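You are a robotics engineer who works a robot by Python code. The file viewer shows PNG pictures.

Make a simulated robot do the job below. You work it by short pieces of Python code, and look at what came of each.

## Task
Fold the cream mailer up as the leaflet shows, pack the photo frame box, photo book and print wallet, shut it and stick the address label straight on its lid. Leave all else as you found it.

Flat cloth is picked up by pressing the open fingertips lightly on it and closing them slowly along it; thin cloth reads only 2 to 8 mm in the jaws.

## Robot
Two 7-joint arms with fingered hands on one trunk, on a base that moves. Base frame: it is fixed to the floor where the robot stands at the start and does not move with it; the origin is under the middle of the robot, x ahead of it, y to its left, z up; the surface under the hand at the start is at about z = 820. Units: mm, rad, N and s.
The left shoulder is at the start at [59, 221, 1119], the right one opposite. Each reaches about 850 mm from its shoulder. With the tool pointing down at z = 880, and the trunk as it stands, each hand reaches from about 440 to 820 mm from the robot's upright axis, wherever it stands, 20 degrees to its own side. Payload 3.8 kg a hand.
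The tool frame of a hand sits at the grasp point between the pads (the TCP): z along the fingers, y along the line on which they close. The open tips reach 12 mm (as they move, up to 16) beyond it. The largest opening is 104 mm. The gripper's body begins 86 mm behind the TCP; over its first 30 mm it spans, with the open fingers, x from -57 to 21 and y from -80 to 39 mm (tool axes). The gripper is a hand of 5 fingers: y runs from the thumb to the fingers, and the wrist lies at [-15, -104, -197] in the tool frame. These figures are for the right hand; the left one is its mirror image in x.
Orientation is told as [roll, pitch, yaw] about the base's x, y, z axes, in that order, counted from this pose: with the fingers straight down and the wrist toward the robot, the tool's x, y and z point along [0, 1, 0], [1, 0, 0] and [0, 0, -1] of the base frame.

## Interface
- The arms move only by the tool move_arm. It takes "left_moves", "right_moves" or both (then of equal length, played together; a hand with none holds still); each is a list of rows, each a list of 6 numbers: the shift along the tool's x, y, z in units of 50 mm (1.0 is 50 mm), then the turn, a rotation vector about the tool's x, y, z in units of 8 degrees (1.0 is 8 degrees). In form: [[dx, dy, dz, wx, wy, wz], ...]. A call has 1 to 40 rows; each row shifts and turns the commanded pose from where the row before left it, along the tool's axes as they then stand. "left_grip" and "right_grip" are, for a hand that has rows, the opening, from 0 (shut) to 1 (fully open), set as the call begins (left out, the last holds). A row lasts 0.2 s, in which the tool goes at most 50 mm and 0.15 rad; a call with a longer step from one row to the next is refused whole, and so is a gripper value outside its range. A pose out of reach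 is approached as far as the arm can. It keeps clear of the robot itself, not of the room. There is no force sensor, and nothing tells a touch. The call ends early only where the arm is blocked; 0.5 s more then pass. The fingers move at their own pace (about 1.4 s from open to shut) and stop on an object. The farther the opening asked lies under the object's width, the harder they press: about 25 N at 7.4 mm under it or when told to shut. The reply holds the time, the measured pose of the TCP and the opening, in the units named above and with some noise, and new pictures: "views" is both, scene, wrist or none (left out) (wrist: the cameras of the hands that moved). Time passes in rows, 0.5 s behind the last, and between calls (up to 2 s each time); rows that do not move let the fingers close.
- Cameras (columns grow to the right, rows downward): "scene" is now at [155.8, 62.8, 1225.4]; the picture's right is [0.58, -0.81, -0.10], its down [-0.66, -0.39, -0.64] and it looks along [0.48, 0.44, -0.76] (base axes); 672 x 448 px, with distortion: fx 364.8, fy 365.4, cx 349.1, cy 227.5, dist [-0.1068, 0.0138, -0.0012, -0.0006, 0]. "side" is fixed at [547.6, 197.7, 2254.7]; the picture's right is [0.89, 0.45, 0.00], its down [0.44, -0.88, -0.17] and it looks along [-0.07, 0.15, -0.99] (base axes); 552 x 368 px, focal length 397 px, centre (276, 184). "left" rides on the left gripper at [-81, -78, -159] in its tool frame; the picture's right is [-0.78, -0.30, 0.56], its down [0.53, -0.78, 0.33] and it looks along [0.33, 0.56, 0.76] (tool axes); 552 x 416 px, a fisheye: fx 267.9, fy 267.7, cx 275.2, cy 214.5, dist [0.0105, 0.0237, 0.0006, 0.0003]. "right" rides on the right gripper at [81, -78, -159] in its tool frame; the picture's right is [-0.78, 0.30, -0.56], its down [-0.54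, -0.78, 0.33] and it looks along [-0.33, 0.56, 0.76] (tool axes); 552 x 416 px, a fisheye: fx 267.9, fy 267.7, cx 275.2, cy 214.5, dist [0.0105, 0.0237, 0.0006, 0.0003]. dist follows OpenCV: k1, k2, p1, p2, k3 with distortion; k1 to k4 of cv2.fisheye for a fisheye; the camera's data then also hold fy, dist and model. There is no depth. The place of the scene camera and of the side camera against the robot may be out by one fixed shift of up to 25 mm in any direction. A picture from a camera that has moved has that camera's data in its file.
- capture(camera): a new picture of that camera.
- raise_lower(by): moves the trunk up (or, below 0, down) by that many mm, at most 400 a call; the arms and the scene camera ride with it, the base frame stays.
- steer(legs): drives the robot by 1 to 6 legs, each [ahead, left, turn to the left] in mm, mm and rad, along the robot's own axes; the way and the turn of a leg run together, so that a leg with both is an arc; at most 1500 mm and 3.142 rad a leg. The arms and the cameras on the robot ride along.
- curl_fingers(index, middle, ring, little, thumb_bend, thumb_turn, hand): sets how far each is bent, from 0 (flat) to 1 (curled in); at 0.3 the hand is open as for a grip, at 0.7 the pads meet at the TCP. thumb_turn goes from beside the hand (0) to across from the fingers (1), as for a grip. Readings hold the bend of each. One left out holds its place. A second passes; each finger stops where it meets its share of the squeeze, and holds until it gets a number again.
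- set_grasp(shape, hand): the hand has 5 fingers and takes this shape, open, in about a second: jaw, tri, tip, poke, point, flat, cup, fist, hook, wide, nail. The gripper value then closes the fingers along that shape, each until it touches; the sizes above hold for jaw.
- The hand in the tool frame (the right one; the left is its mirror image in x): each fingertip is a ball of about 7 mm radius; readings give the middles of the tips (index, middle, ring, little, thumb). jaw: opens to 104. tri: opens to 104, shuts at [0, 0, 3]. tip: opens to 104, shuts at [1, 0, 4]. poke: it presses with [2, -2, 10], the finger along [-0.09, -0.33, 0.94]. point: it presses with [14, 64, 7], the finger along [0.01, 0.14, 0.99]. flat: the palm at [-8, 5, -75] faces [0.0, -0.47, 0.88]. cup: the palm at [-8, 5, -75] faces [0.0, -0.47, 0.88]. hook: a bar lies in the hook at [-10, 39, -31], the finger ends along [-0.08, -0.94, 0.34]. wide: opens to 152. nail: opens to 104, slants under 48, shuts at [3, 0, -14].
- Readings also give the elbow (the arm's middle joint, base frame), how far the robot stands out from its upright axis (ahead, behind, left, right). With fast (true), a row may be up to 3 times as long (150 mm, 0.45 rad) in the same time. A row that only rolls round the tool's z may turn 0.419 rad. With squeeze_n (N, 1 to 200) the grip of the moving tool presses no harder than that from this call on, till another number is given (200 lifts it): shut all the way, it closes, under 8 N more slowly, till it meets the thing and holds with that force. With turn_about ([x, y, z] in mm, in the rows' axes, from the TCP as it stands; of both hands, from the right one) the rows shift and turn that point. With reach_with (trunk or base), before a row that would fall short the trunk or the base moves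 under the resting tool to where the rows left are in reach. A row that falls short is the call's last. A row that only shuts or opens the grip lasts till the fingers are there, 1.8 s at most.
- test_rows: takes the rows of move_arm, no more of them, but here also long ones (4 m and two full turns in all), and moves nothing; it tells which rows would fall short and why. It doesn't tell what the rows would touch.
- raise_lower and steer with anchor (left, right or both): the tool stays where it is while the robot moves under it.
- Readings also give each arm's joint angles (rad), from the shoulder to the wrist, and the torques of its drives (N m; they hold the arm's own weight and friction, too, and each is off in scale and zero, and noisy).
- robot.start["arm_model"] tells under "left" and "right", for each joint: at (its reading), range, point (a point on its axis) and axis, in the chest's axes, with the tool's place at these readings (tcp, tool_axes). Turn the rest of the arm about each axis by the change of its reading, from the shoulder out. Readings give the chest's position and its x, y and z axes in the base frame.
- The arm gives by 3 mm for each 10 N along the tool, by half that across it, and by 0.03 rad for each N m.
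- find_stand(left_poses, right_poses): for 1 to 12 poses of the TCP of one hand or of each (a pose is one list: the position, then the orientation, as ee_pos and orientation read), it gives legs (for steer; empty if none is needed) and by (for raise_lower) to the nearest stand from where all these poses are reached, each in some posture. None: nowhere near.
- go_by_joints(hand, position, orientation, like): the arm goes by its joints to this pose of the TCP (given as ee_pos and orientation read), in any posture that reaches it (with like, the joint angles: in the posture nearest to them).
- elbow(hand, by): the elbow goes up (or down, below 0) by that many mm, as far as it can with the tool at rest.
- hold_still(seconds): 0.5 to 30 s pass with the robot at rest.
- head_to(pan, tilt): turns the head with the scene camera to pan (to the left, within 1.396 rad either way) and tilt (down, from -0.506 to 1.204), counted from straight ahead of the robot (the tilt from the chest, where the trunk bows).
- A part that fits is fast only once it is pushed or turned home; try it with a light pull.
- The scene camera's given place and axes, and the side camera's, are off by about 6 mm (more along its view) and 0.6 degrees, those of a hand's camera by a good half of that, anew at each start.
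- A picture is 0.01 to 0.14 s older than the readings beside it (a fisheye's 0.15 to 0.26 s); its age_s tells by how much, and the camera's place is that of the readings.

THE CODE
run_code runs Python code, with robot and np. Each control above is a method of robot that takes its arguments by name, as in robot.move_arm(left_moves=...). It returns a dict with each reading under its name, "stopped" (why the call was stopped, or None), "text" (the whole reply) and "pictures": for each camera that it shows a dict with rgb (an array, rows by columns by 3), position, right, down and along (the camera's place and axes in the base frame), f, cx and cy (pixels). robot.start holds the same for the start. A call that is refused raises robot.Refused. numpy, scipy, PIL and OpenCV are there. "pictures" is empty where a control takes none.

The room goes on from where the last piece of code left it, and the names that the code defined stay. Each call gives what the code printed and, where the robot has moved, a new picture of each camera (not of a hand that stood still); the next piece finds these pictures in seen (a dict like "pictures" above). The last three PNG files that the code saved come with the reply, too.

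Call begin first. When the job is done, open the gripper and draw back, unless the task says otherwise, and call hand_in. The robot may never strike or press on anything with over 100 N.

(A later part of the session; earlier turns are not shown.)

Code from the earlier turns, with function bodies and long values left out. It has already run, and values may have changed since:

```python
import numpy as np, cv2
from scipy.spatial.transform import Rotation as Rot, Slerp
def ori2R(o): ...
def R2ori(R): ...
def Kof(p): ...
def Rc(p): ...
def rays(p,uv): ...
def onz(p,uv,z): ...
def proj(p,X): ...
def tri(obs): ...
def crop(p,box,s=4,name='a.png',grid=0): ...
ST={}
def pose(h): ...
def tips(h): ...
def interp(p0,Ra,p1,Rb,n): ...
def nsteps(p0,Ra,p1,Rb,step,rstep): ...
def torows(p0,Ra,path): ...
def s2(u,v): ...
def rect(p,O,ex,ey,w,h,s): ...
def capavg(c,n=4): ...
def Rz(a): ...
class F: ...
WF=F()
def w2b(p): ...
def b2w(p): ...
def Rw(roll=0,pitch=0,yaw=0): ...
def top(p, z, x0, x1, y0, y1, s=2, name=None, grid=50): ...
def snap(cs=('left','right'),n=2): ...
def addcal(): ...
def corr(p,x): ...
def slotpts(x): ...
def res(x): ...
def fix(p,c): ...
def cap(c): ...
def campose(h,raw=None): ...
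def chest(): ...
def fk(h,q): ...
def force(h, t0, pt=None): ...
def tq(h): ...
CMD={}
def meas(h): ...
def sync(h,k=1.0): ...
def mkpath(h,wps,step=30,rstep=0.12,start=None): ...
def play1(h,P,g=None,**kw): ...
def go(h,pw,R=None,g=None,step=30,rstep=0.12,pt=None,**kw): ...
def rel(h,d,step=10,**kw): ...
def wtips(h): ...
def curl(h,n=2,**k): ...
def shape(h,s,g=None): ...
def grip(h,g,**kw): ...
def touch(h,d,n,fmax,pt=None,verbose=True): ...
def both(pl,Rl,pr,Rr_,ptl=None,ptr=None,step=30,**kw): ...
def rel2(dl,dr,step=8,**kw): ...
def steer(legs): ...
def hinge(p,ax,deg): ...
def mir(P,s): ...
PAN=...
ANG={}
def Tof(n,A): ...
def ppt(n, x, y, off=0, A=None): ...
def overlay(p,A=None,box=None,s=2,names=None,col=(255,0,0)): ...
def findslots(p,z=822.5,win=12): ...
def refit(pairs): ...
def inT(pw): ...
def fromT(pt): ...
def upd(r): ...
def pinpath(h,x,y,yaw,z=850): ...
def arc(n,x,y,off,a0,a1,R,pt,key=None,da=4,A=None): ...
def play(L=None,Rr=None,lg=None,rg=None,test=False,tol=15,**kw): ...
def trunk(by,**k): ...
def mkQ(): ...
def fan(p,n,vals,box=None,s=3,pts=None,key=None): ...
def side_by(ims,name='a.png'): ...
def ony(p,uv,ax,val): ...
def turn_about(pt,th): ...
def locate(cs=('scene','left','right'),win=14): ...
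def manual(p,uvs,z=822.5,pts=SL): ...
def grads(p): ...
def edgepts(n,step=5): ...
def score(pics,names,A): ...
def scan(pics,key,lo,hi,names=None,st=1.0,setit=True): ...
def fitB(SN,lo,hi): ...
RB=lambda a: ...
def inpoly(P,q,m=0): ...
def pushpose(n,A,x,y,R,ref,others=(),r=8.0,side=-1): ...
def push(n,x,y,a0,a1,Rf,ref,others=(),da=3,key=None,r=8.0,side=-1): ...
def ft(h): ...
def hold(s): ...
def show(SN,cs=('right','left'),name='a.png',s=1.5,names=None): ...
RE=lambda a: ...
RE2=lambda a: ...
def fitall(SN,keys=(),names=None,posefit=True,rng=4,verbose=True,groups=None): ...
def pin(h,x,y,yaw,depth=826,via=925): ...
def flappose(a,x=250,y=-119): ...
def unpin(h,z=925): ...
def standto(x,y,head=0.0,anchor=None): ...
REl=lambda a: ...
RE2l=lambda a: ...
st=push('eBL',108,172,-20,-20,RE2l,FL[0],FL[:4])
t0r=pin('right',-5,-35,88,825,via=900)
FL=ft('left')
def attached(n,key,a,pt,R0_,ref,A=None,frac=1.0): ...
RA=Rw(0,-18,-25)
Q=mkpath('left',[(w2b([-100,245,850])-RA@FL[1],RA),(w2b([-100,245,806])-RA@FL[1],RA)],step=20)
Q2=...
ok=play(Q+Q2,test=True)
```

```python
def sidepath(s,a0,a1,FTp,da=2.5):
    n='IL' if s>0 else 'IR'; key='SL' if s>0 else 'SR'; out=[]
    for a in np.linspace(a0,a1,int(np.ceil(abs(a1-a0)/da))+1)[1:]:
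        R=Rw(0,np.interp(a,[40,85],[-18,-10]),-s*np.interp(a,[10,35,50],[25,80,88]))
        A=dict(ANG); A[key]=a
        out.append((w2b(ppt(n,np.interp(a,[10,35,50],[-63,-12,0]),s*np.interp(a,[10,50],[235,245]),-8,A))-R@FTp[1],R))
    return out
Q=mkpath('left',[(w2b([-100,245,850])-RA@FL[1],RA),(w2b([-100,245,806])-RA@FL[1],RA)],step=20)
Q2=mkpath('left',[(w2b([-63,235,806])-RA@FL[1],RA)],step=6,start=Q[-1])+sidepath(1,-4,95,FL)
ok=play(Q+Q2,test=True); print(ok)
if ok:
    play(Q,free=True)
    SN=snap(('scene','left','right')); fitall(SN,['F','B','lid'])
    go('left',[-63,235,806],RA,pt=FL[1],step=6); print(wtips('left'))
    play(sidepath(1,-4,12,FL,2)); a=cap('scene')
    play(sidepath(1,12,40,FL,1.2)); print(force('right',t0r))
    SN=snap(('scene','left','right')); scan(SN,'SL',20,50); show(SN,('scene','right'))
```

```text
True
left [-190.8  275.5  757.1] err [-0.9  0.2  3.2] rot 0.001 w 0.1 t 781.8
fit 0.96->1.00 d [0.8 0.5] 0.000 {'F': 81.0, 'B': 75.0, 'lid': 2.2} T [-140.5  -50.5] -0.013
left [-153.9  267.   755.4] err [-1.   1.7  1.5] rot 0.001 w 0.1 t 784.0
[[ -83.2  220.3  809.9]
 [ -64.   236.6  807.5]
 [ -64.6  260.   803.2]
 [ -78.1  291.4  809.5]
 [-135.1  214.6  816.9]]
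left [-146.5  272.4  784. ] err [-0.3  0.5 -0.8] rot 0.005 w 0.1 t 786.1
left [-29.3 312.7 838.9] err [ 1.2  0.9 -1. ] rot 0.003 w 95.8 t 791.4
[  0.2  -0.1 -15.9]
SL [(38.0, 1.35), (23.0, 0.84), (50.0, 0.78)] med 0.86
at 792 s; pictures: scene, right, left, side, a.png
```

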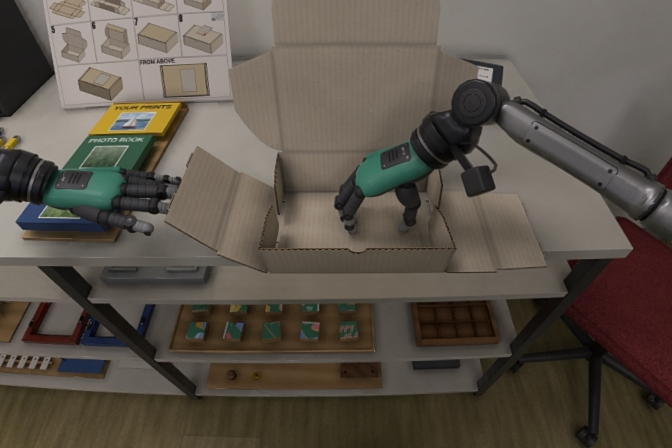

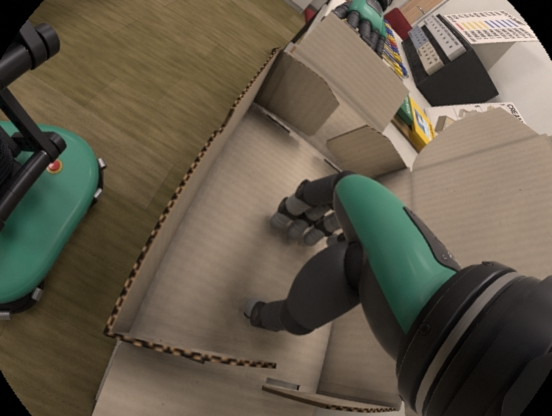

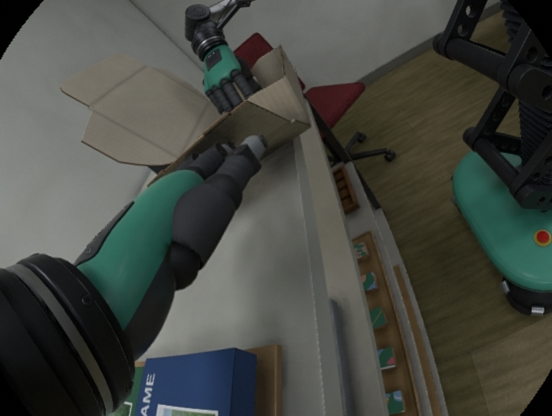

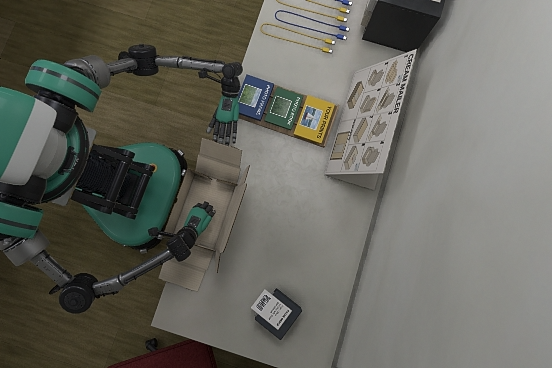

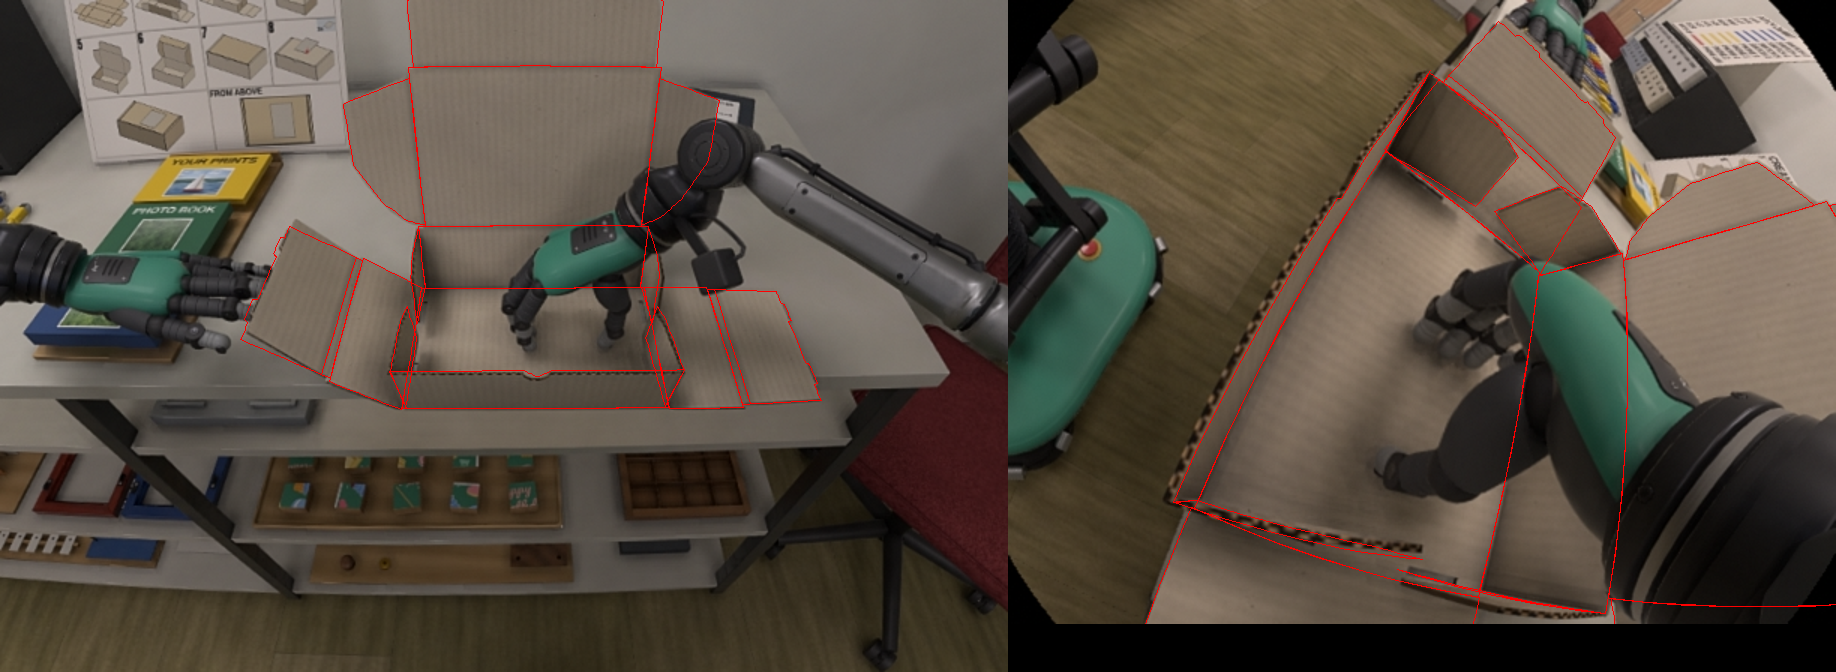

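```python
# refined geometry from the close-ups
for n,s_ in(('L',1),('R',-1)):
    PAN['S'+n]=('base',(0,122.7*s_),(s_,0,0),mir([(-80.5,122.7),(-80.5,195.3),(80.5,195.3),(80.5,122.7)],s_))
    PAN['r'+n]=('S'+n,(0,195.3*s_),(s_,0,0),mir([(-76.5,195.3),(-76.5,201.8),(76.5,201.8),(76.5,195.3)],s_))
    PAN['I'+n]=('r'+n,(0,201.8*s_),(s_,0,0),mir([(-76.5,201.8),(-73.5,273),(-57,273),(-55,276),(-28,276),(-26,273),(26,273),(28,276),(55,276),(57,273),(73.5,273),(76.5,201.8)],s_))
EP={n:edgepts(n) for n in PAN}
def fitside(SN,sd,srng,prng):
    pics=list(SN.values()); best=None
    for s_ in np.arange(srng[0],srng[1]+.1,2.):
        for p_ in np.arange(prng[0],prng[1]+.1,3.):
            A=dict(ANG); A['S'+sd]=s_; A['r'+sd]=p_/2; A['I'+sd]=p_/2; sc=score(pics,['S'+sd,'I'+sd],A)
            if best is None or sc>best[0]: best=(sc,s_,p_)
    print('side,roll',np.round(best,2)); ANG['S'+sd]=float(best[1]); ANG['r'+sd]=ANG['I'+sd]=float(best[2]/2)
ANG['rL']=ANG['IL']=0
play(sidepath(1,40,95,FL,2)); print(force('right',t0r),wtips('left')[1])
SN=snap(('scene','left','right')); fitside(SN,'L',(76,94),(0,45)); show(SN,('scene','right'))
```

```text
left [-13.7 219.6 907. ] err [ 0.3 -0.7  1.6] rot 0.007 w 95.8 t 798.0
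[  0.5   0.2 -16. ] [  0.7 120.3 944.3]
side,roll [ 1.8 88.  18. ]
at 799 s; pictures: scene, left, side, a.png
```

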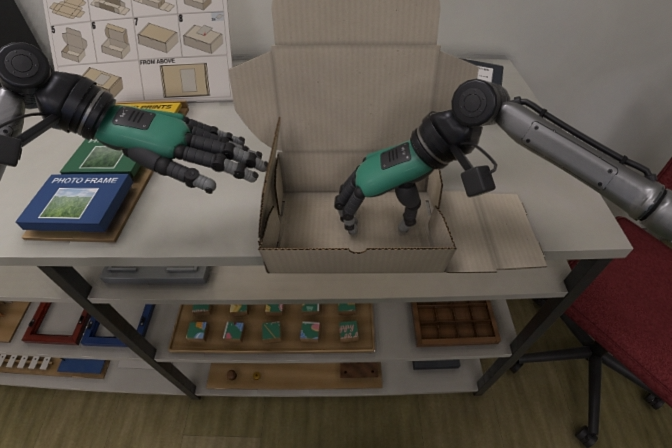

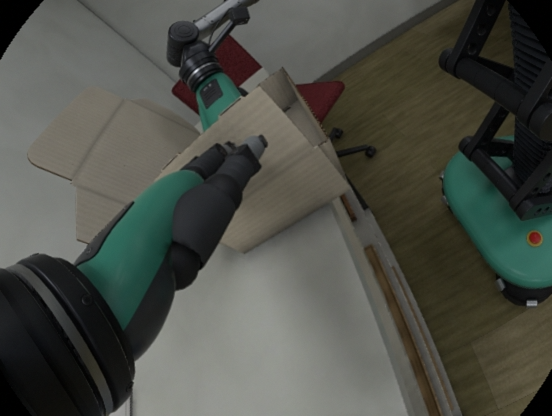

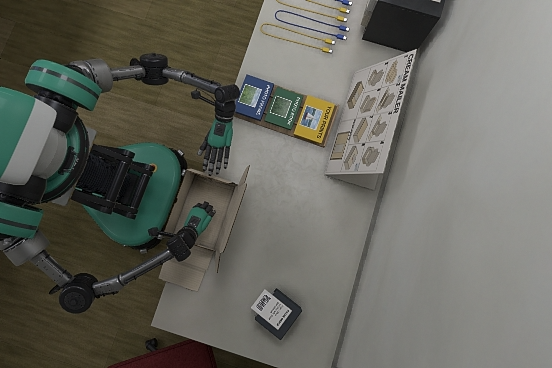

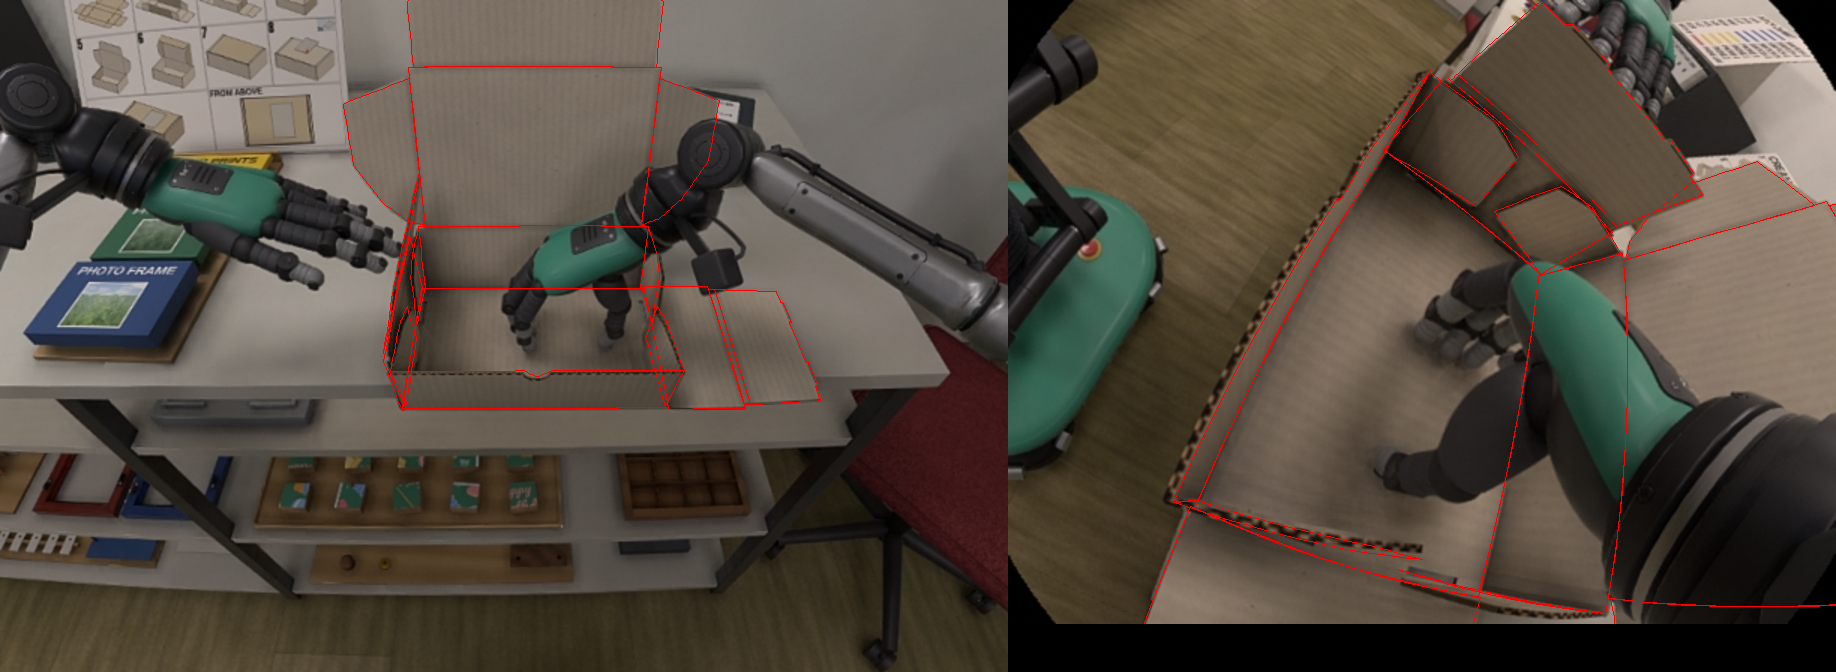

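```python
def rollpath(s,p0,p1,Rf,ref,d=250,side=91,da=3,x=0,off=-8):
    sd='L' if s>0 else 'R'; out=[]
    for p_ in np.linspace(p0,p1,int(np.ceil(abs(p1-p0)/da))+1)[1:]:
        A=dict(ANG); A['S'+sd]=side; A['r'+sd]=A['I'+sd]=p_/2; R=Rf(p_); dd=d(p_) if callable(d) else d
        out.append((w2b(ppt('I'+sd,x,s*dd,off,A))-R@ref,R))
    return out
RF=lambda p_:Rw(0,np.interp(p_,[15,100],[-10,5]),-88)
play(rollpath(1,12,60,RF,FL[1],d=lambda p_:np.interp(p_,[12,50],[245,250]),da=2.5)); print(force('right',t0r))
play(rollpath(1,60,108,RF,FL[1],da=2.5)); print(force('right',t0r),wtips('left')[1])
SN=snap(('scene','left','right')); fitside(SN,'L',(80,100),(85,125)); scan(SN,'B',70,92,['B','lid','dL','dR','T']); scan(SN,'F',75,92,['F']); show(SN,('scene','right'))
crop(capavg('right',3),(230,20,480,220),5,'b.png');
```

```text
left [-14.1 184.5 907. ] err [0.1 0.2 1.4] rot 0.013 w 95.8 t 803.0
[  0.1   0.1 -15.9]
left [-14.2 173.6 884.6] err [ 0.1 -1.   6.2] rot 0.046 w 95.8 t 807.5
[ -1.    0.1 -14.9] [  1.1  64.  902.1]
side,roll [ 1.4 90.  91. ]
B [(75.0, 0.74)] med 0.48
F [(80.0, 2.07), (92.0, 1.28)] med 1.35
at 808 s; pictures: scene, left, side, a.png, b.png
```

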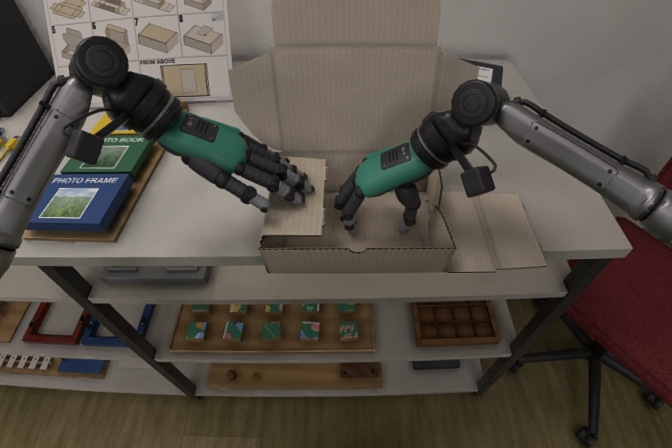

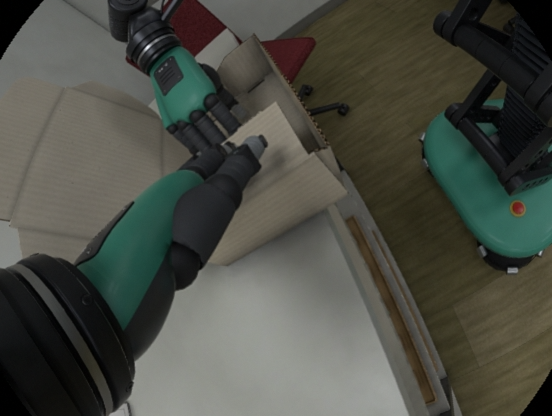

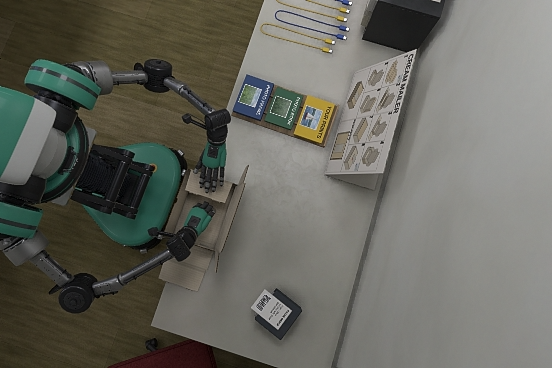

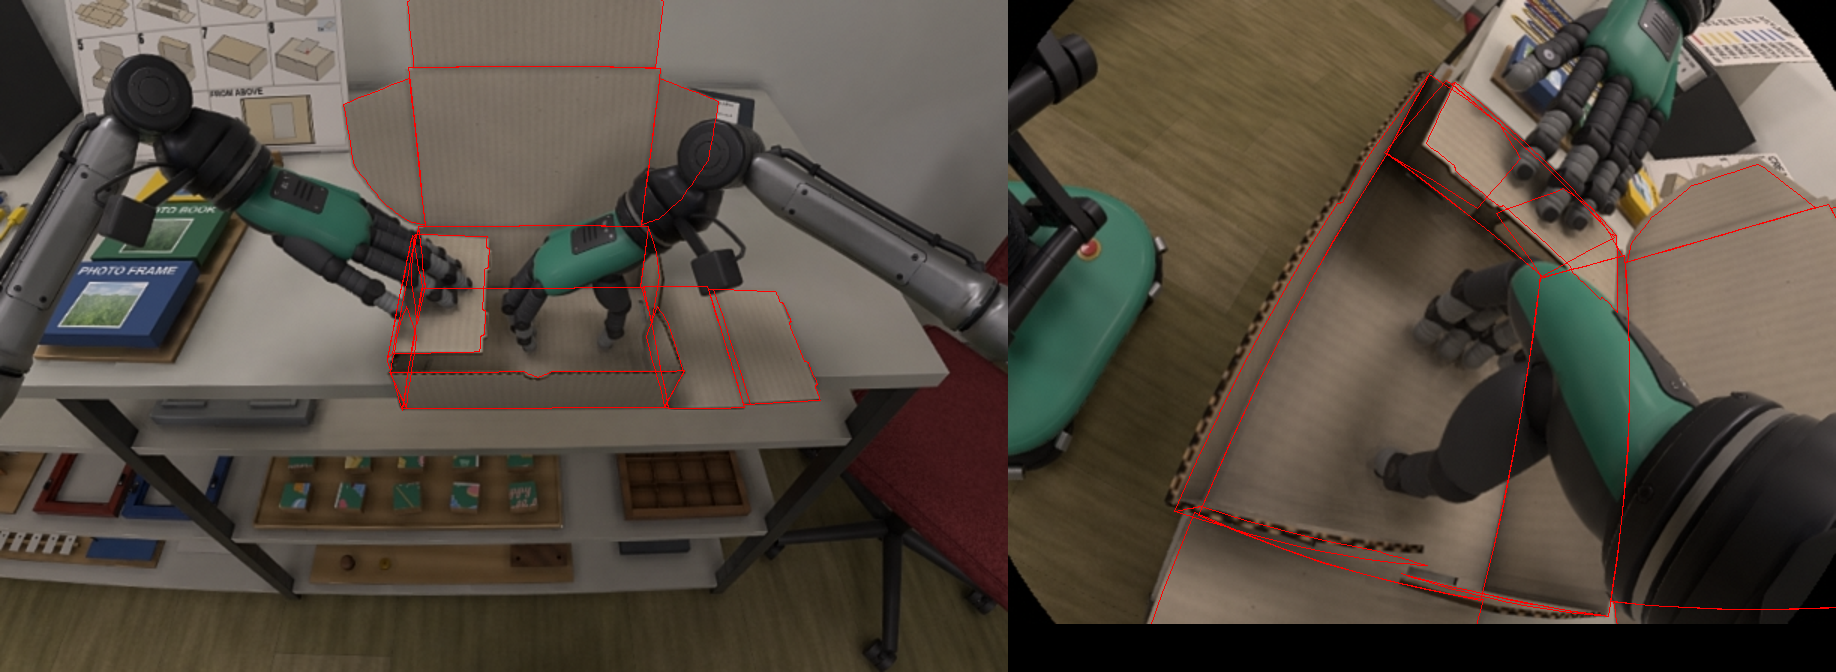

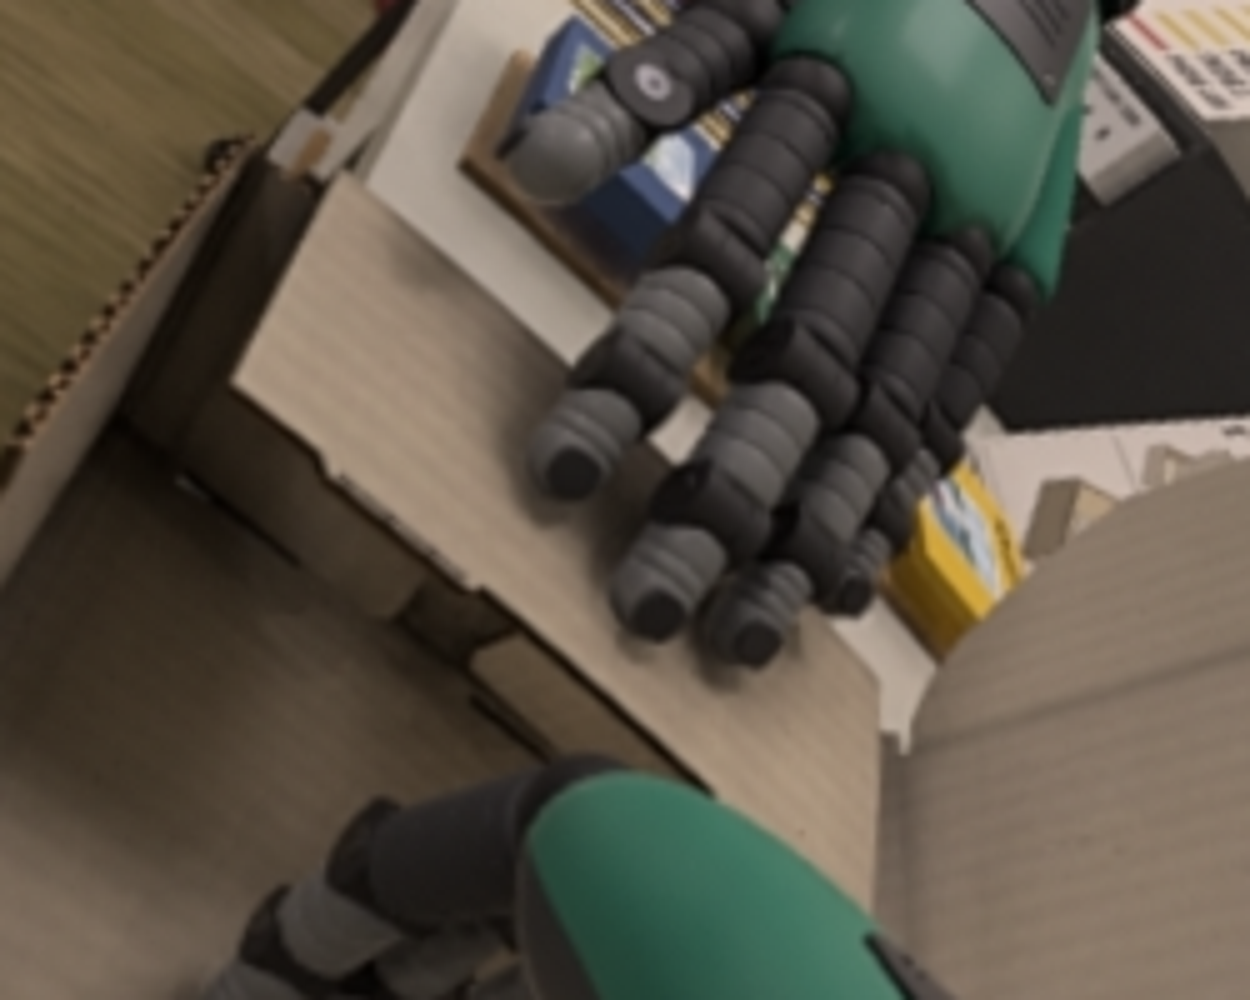

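```python
for i in range(3):
    hold(6); p,R=pose('left'); print((p-CMD['left'][0])@Rz(WF.a),Rot.from_matrix(R.T@CMD['left'][1]).magnitude(),wtips('left')[1],ST['left_joint torques'])
SN=snap(('scene','left','right')); fitside(SN,'L',(80,100),(85,125))
play(rollpath(1,108,40,RF,FL[1],da=5)); rel('left',[0,60,10],step=15); print(ST['left_joint torques'])
SN=snap(('scene','left','right')); fitside(SN,'L',(56,92),(20,90)); fitall(SN,['F','B','lid','eFL','eBL','SL','rL','IL']); show(SN,('scene','right'))
```

```text
[ 1.1 -1.7  7.3] 0.04871925689749281 [  1.2  66.6 901.1] [8.22, 5.92, -0.06, 2.29, -1.28, -1.03, -0.1]
[ 0.9 -2.   6.9] 0.047850551876704055 [  1.1  66.3 900.6] [8.41, 5.5, 0.18, 2.02, -1.38, -1.03, -0.12]
[ 0.9 -2.   7. ] 0.047850551876704055 [  1.6  66.7 899.5] [8.68, 5.57, 0.17, 2.18, -1.47, -1.11, -0.11]
side,roll [ 1.3 90.  94. ]
left [-13.4 195.8 911.1] err [ 0.7 -0.6  0.1] rot 0.005 w 95.8 t 829.8
left [-13.3 256.4 920.6] err [ 0.8  0.  -0.4] rot 0.006 w 95.8 t 831.1
[14.06, 7.31, 4.14, 4.64, 0.62, 0.28, -0.03]
side,roll [ 1.8 68.  80. ]
fit 1.14->1.22 d [-1.   0.5] 0.000 {'F': 80.2, 'B': 75.8, 'lid': 1.8, 'eFL': 93.8, 'eBL': 86.8, 'SL': 69.2, 'rL': 37.8, 'IL': 40.0} T [-141.5  -50. ] -0.013
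at 832 s; pictures: scene, left, side, a.png
```

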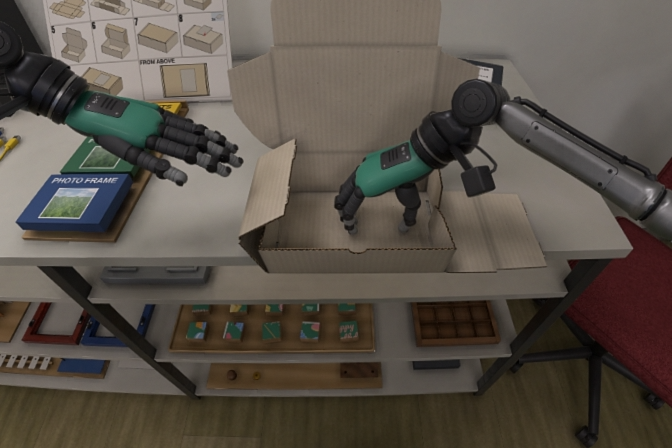

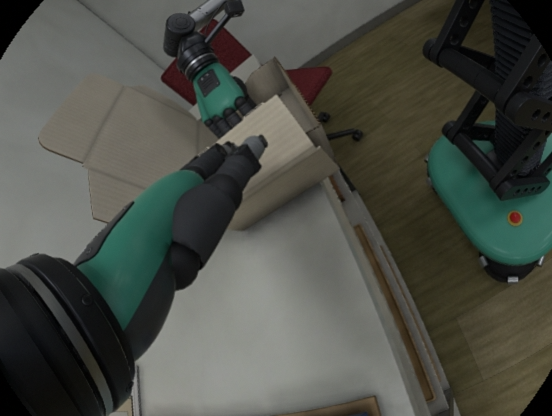

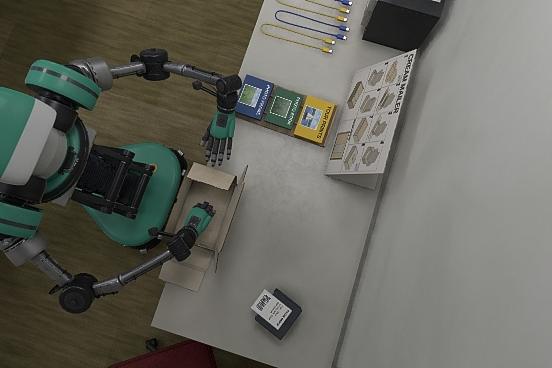

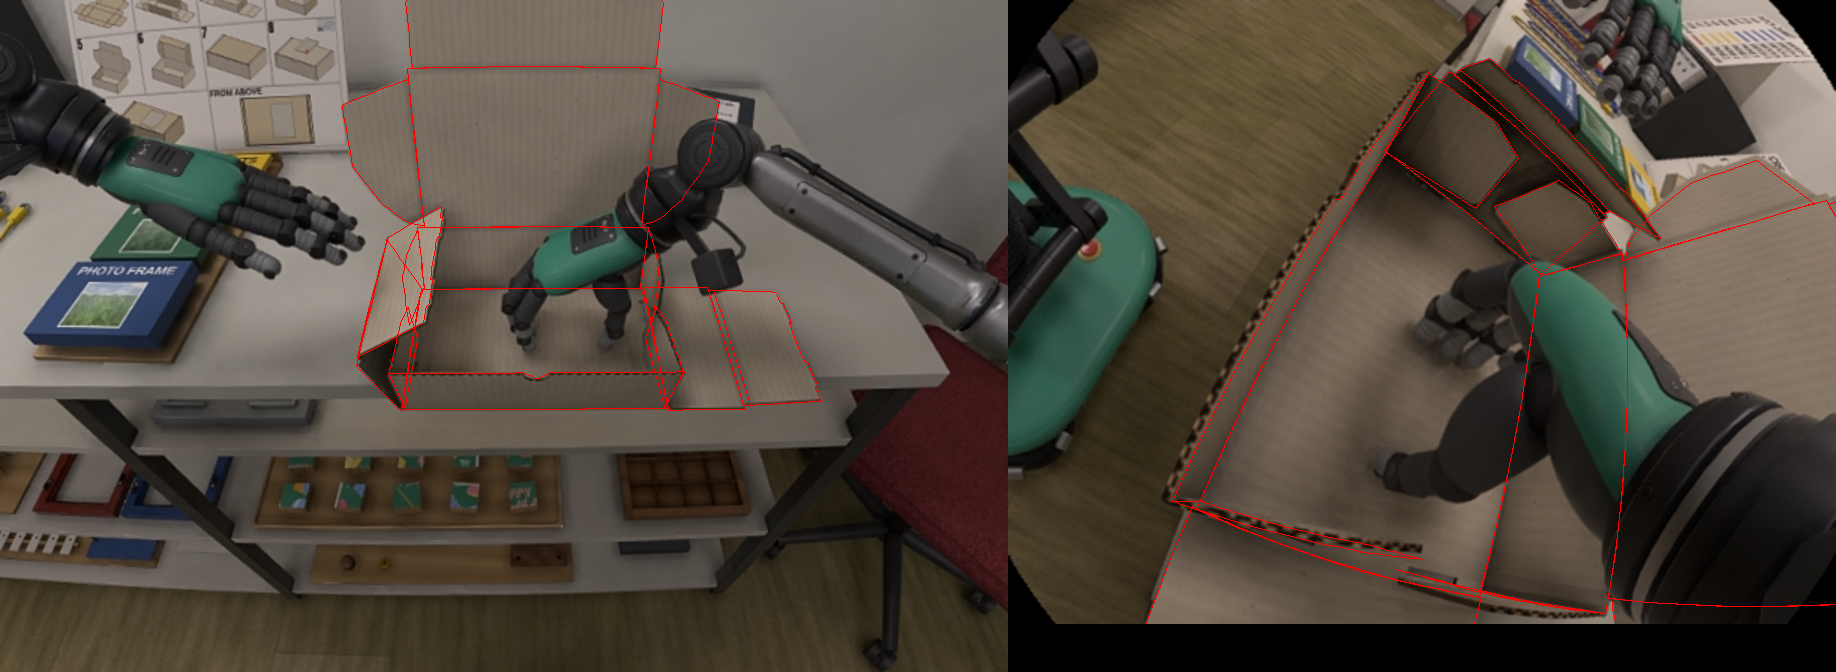

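```python
go('left',[-60,300,900],Rw(0,-20,-60),free=True); hold(0.5)
pl=capavg('left',4); pr=capavg('right',4); ps=capavg('scene',4)
def zoom(p,pw,w,s,names=None):
    u=proj(p,w2b(pw))[0]; H,Wd=p['rgb'].shape[:2]; box=(int(u[0]-w),int(u[1]-w),int(u[0]+w),int(u[1]+w))
    return overlay(p,box=box,s=s,names=names) if names else crop(p,box,s,None)
c=ppt('rL',-76,198)
side_by([zoom(pl,c,40,7),zoom(pr,c,40,7),zoom(ps,c,40,7)])
nm=['SL','rL','IL']
side_by([zoom(pl,c,40,7,nm),zoom(pr,c,40,7,nm),zoom(ps,c,40,7,nm)],'b.png')
```

```text
left [-59.3 299.9 900.2] err [ 0.7 -0.1  0.2] rot 0.008 w 95.8 t 833.1
at 834 s; pictures: scene, left, side, a.png, b.png
```

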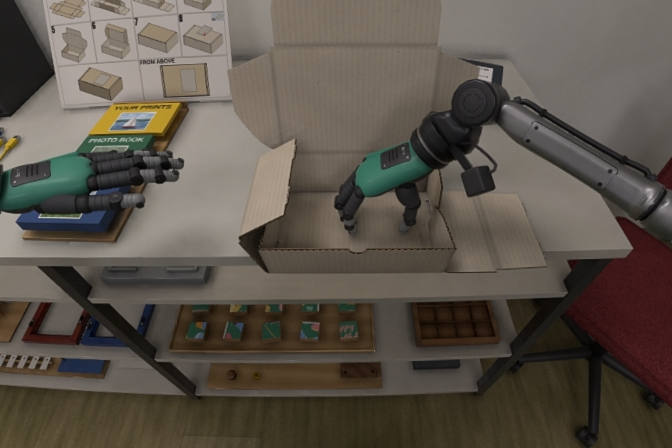

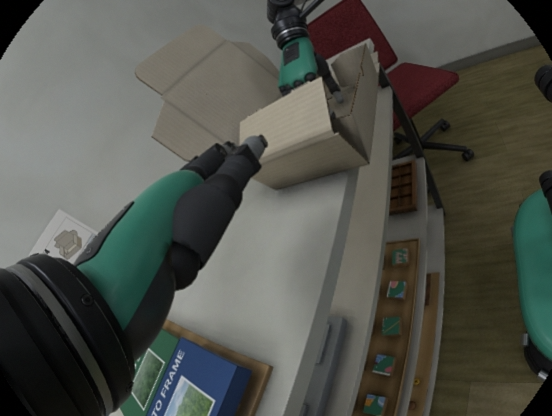

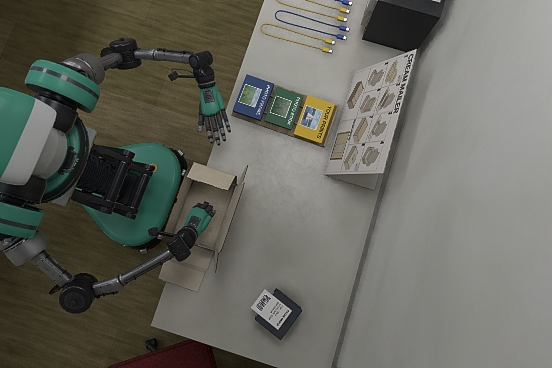

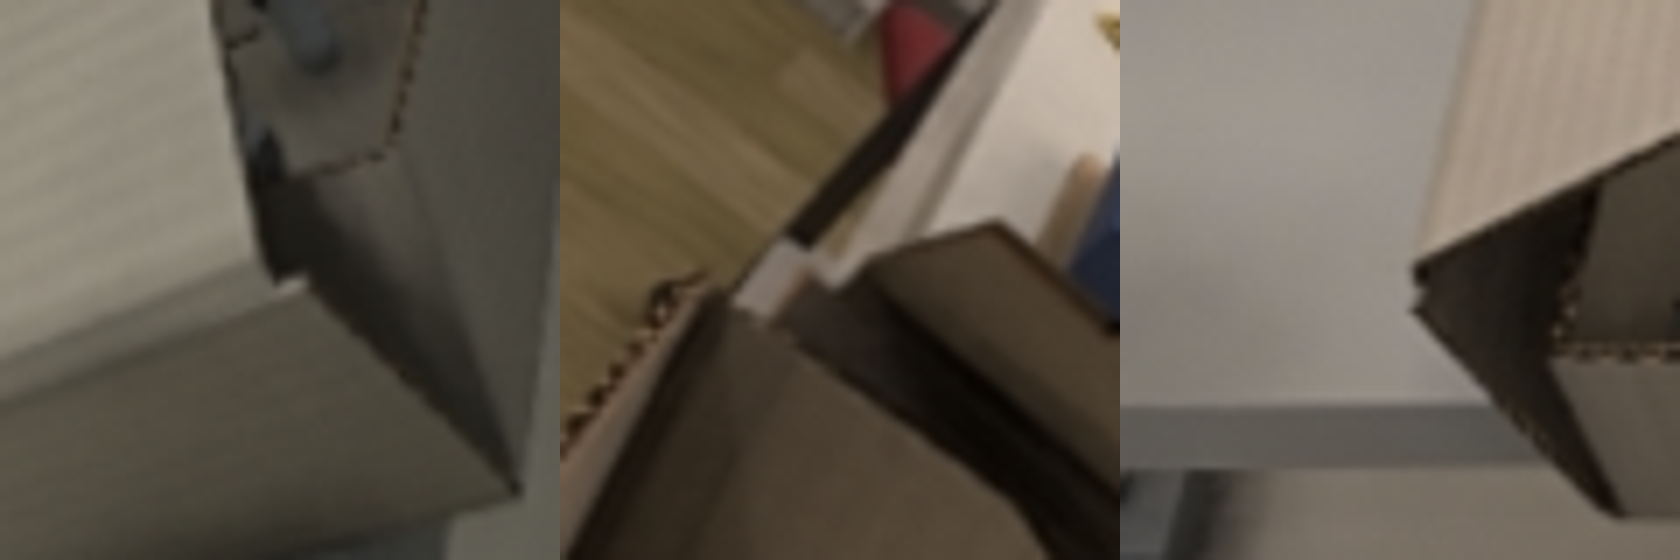

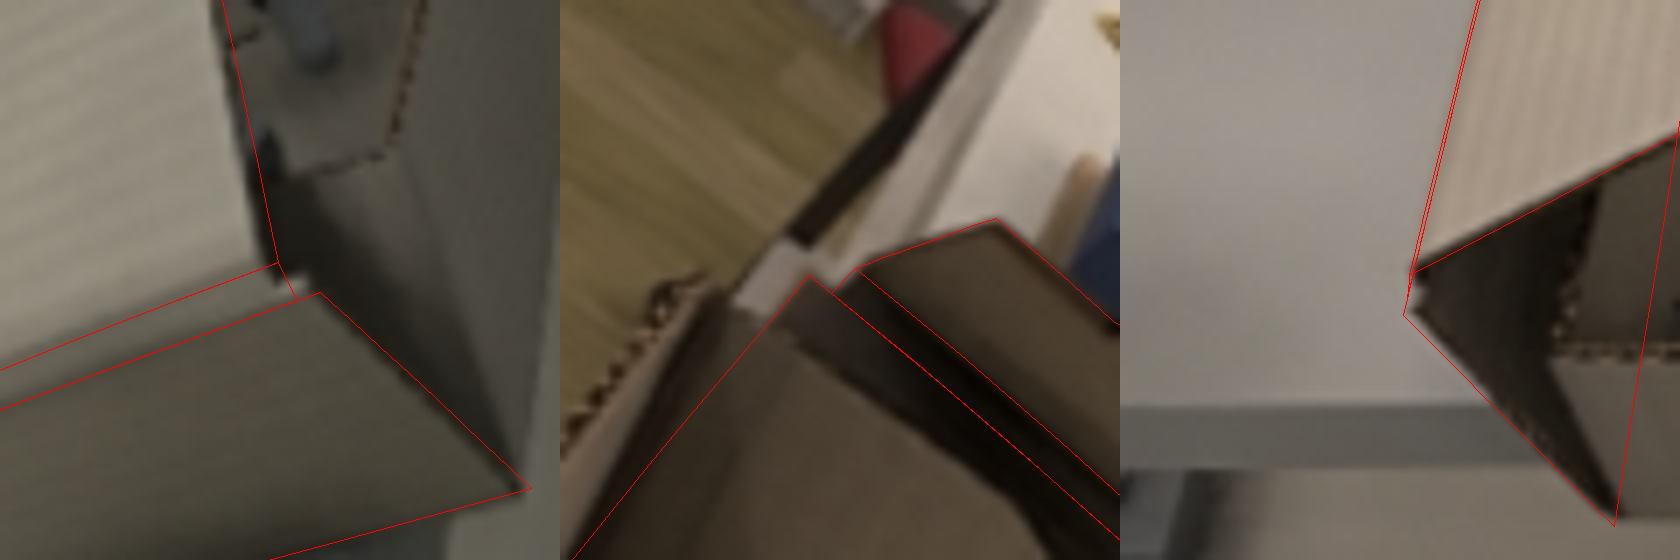

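```python
curl('left',n=3,thumb_bend=0.0,thumb_turn=0.1); FL=ft('left'); print(FL)
Rb=Rw(0,-15,-84)
def lidpt(b,x=212,y=100,off=-8):
    A=dict(ANG); A['B']=b; A['lid']=2; return ppt('lid',x,y,off,A)
Q=mkpath('left',[(w2b(lidpt(68)+[-60,150,0])-Rb@FL[0],Rb),(w2b(lidpt(68)+[0,110,0])-Rb@FL[0],Rb),(w2b(lidpt(68))-Rb@FL[0],Rb,15)],step=25)
Q2=[(w2b(lidpt(b))-Rb@FL[0],Rb) for b in np.arange(70,90.1,2)]
ok=play(Q+Q2,test=True); print(ok)
if ok:
    play(Q,free=True); play(Q2)
    SN=snap(('scene','left','right')); fitB(SN,80,98); hold(4)
    play(Q2[::-1][::2]+[Q[-1]]); rel('left',[-10,110,0],step=20)
    SN=snap(('scene','left','right')); fitB(SN,70,95)
```

```text
[[ -11.5   95.3  -24.5]
 [  11.4  106.6  -19.9]
 [  32.1   98.5  -23.4]
 [  54.7   74.1  -33.6]
 [-104.1  -53.4  -75.6]]
left hand would fall short: row 8, 9 (row 8: the arm is stretched; short by 7.0 mm and 0.0 rad; another posture of the arm reaches the last pose; with reach_with the robot looks for a place from which the rows are in reach)
left fingertips at the last pose, as now bent (base frame): [[320.0, 314.0, 955.0], [344.0, 309.0, 953.0], [362.0, 322.0, 954.0], [378.0, 353.0, 958.0], [191.0, 442.0, 966.0]]
False
at 837 s; pictures: scene, left, side
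```

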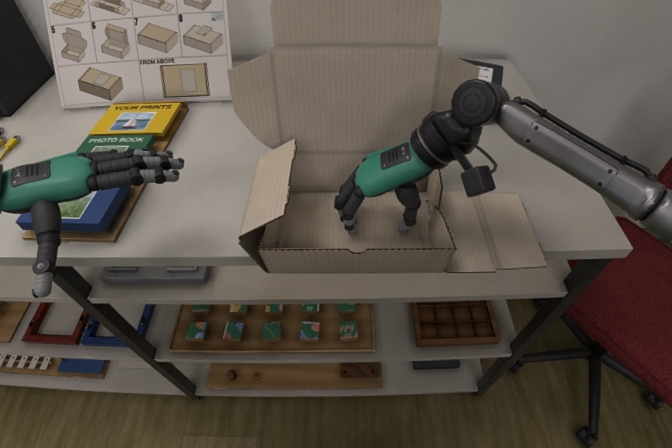

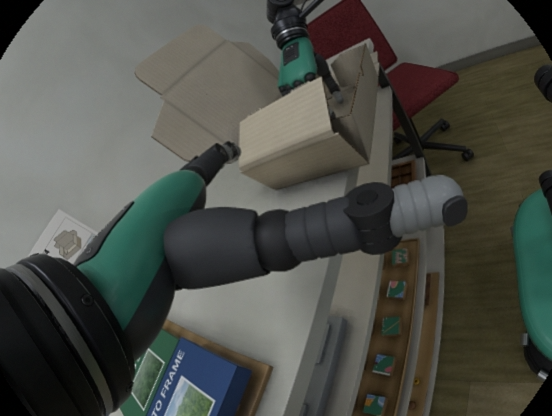

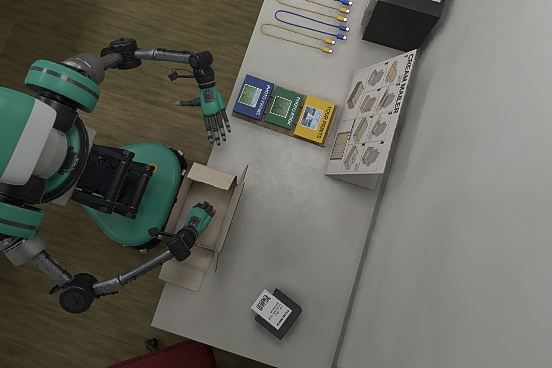

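```python
Ra=Rw(0,-15,-72); Rb=Rw(0,-15,-86)
Q=mkpath('left',[(w2b(lidpt(70)+[-60,150,0])-Ra@FL[0],Ra),(w2b(lidpt(70)+[0,100,0])-Ra@FL[0],Ra),(w2b(lidpt(70))-Rw(0,-15,-80)@FL[0],Rw(0,-15,-80),15)],step=25)
Q2=[(w2b(lidpt(b))-Rw(0,-15,np.interp(b,[70,80],[-80,-88]))@FL[0],Rw(0,-15,np.interp(b,[70,80],[-80,-88]))) for b in np.arange(72,90.1,2)]
ok=play(Q+Q2,test=True); print(ok)
if ok:
    play(Q,free=True); play(Q2)
    SN=snap(('scene','left','right')); fitB(SN,80,98); hold(4)
    play(Q2[::-1][::2]+[Q[-1]]); go('left',lidpt(70)+[0,100,0],Ra,pt=FL[0],step=20)
    SN=snap(('scene','left','right')); fitB(SN,70,95)
```

```text
True
left [126.3 184.3 894.5] err [ 0.  -2.1 -2.1] rot 0.003 w 167.6 t 840.5
left [ 92.5 185.5 907.2] err [-0.3 -0.6  0.5] rot 0.006 w 167.6 t 843.0
B,lid [ 0.8 89.   4. ]
left [126.9 186.7 896.9] err [0.7 0.3 0.3] rot 0.004 w 167.4 t 849.7
left [114.9 284.3 895.3] err [ 0.7 -0.8 -1.3] rot 0.002 w 167.4 t 851.2
B,lid [ 0.8 83.5  2. ]
at 852 s; pictures: scene, left, side
```

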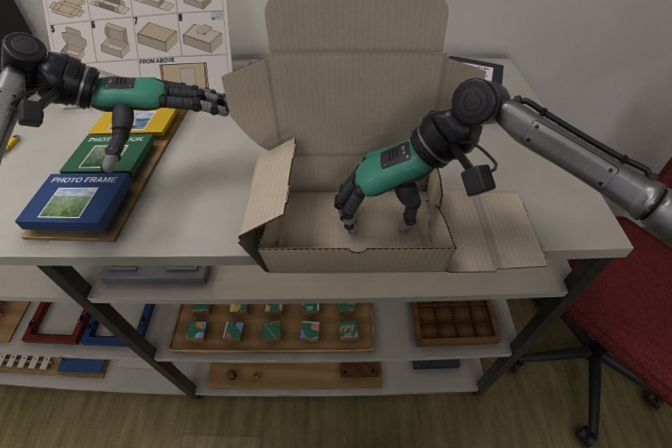

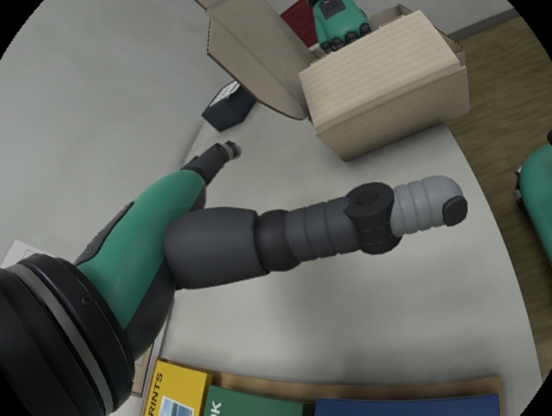

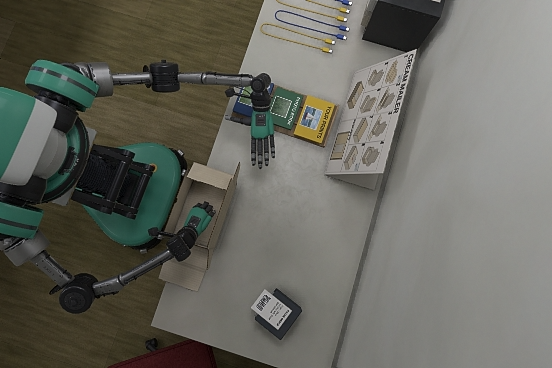

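```python
Rf_=Rw(0,-10,-58)
st=push('F',-132,55,65,65,Rf_,FL[2],FL[:4])
Q=mkpath('left',[(w2b([0,260,930])-Rw(0,-12,-72)@FL[2],Rw(0,-12,-72)),(w2b([-115,215,890])-Rw(0,-12,-68)@FL[2],Rw(0,-12,-68)),(st[0][0]+Rz(WF.a)@[-12,50,5],Rw(0,-12,-64)),(st[0][0],st[0][1],15)],step=30)
Q2=push('F',-132,55,65,92,Rf_,FL[2],FL[:4],da=2.5)
ok=play(Q+Q2,test=True); print(ok)
if ok:
    play(Q,free=True); play(Q2); hold(4)
    SN=snap(('scene','left','right')); scan(SN,'F',80,98)
    play(push('F',-132,55,92,65,Rf_,FL[2],FL[:4],da=5))
    play(mkpath('left',[(st[0][0]+Rz(WF.a)@[-5,60,20],Rw(0,-12,-66)),(w2b([-60,280,950]),Rw(0,0,-85))]),free=True)
    shape('left','jaw',1.0); curl('left',n=2,index=0.57,middle=0.57,ring=0.57,little=0.5); FL=ft('left'); print(FL)
    SN=snap(('scene','left','right')); scan(SN,'F',75,98); fitB(SN,70,95); fitall(SN,['SL','rL','IL','eFL','eBL'],posefit=False)
```

```text
left hand would fall short: row 20 (row 20: joint 4 at its end (1 is at the shoulder); short by 6.0 mm and 0.017 rad; another posture of the arm reaches the last pose; with reach_with the robot looks for a place from which the rows are in reach)
left fingertips at the last pose, as now bent (base frame): [[118.0, 217.0, 876.0], [143.0, 224.0, 873.0], [153.0, 244.0, 875.0], [155.0, 278.0, 882.0], [-53.0, 276.0, 902.0]]
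False
at 852 s; pictures: scene, side
```

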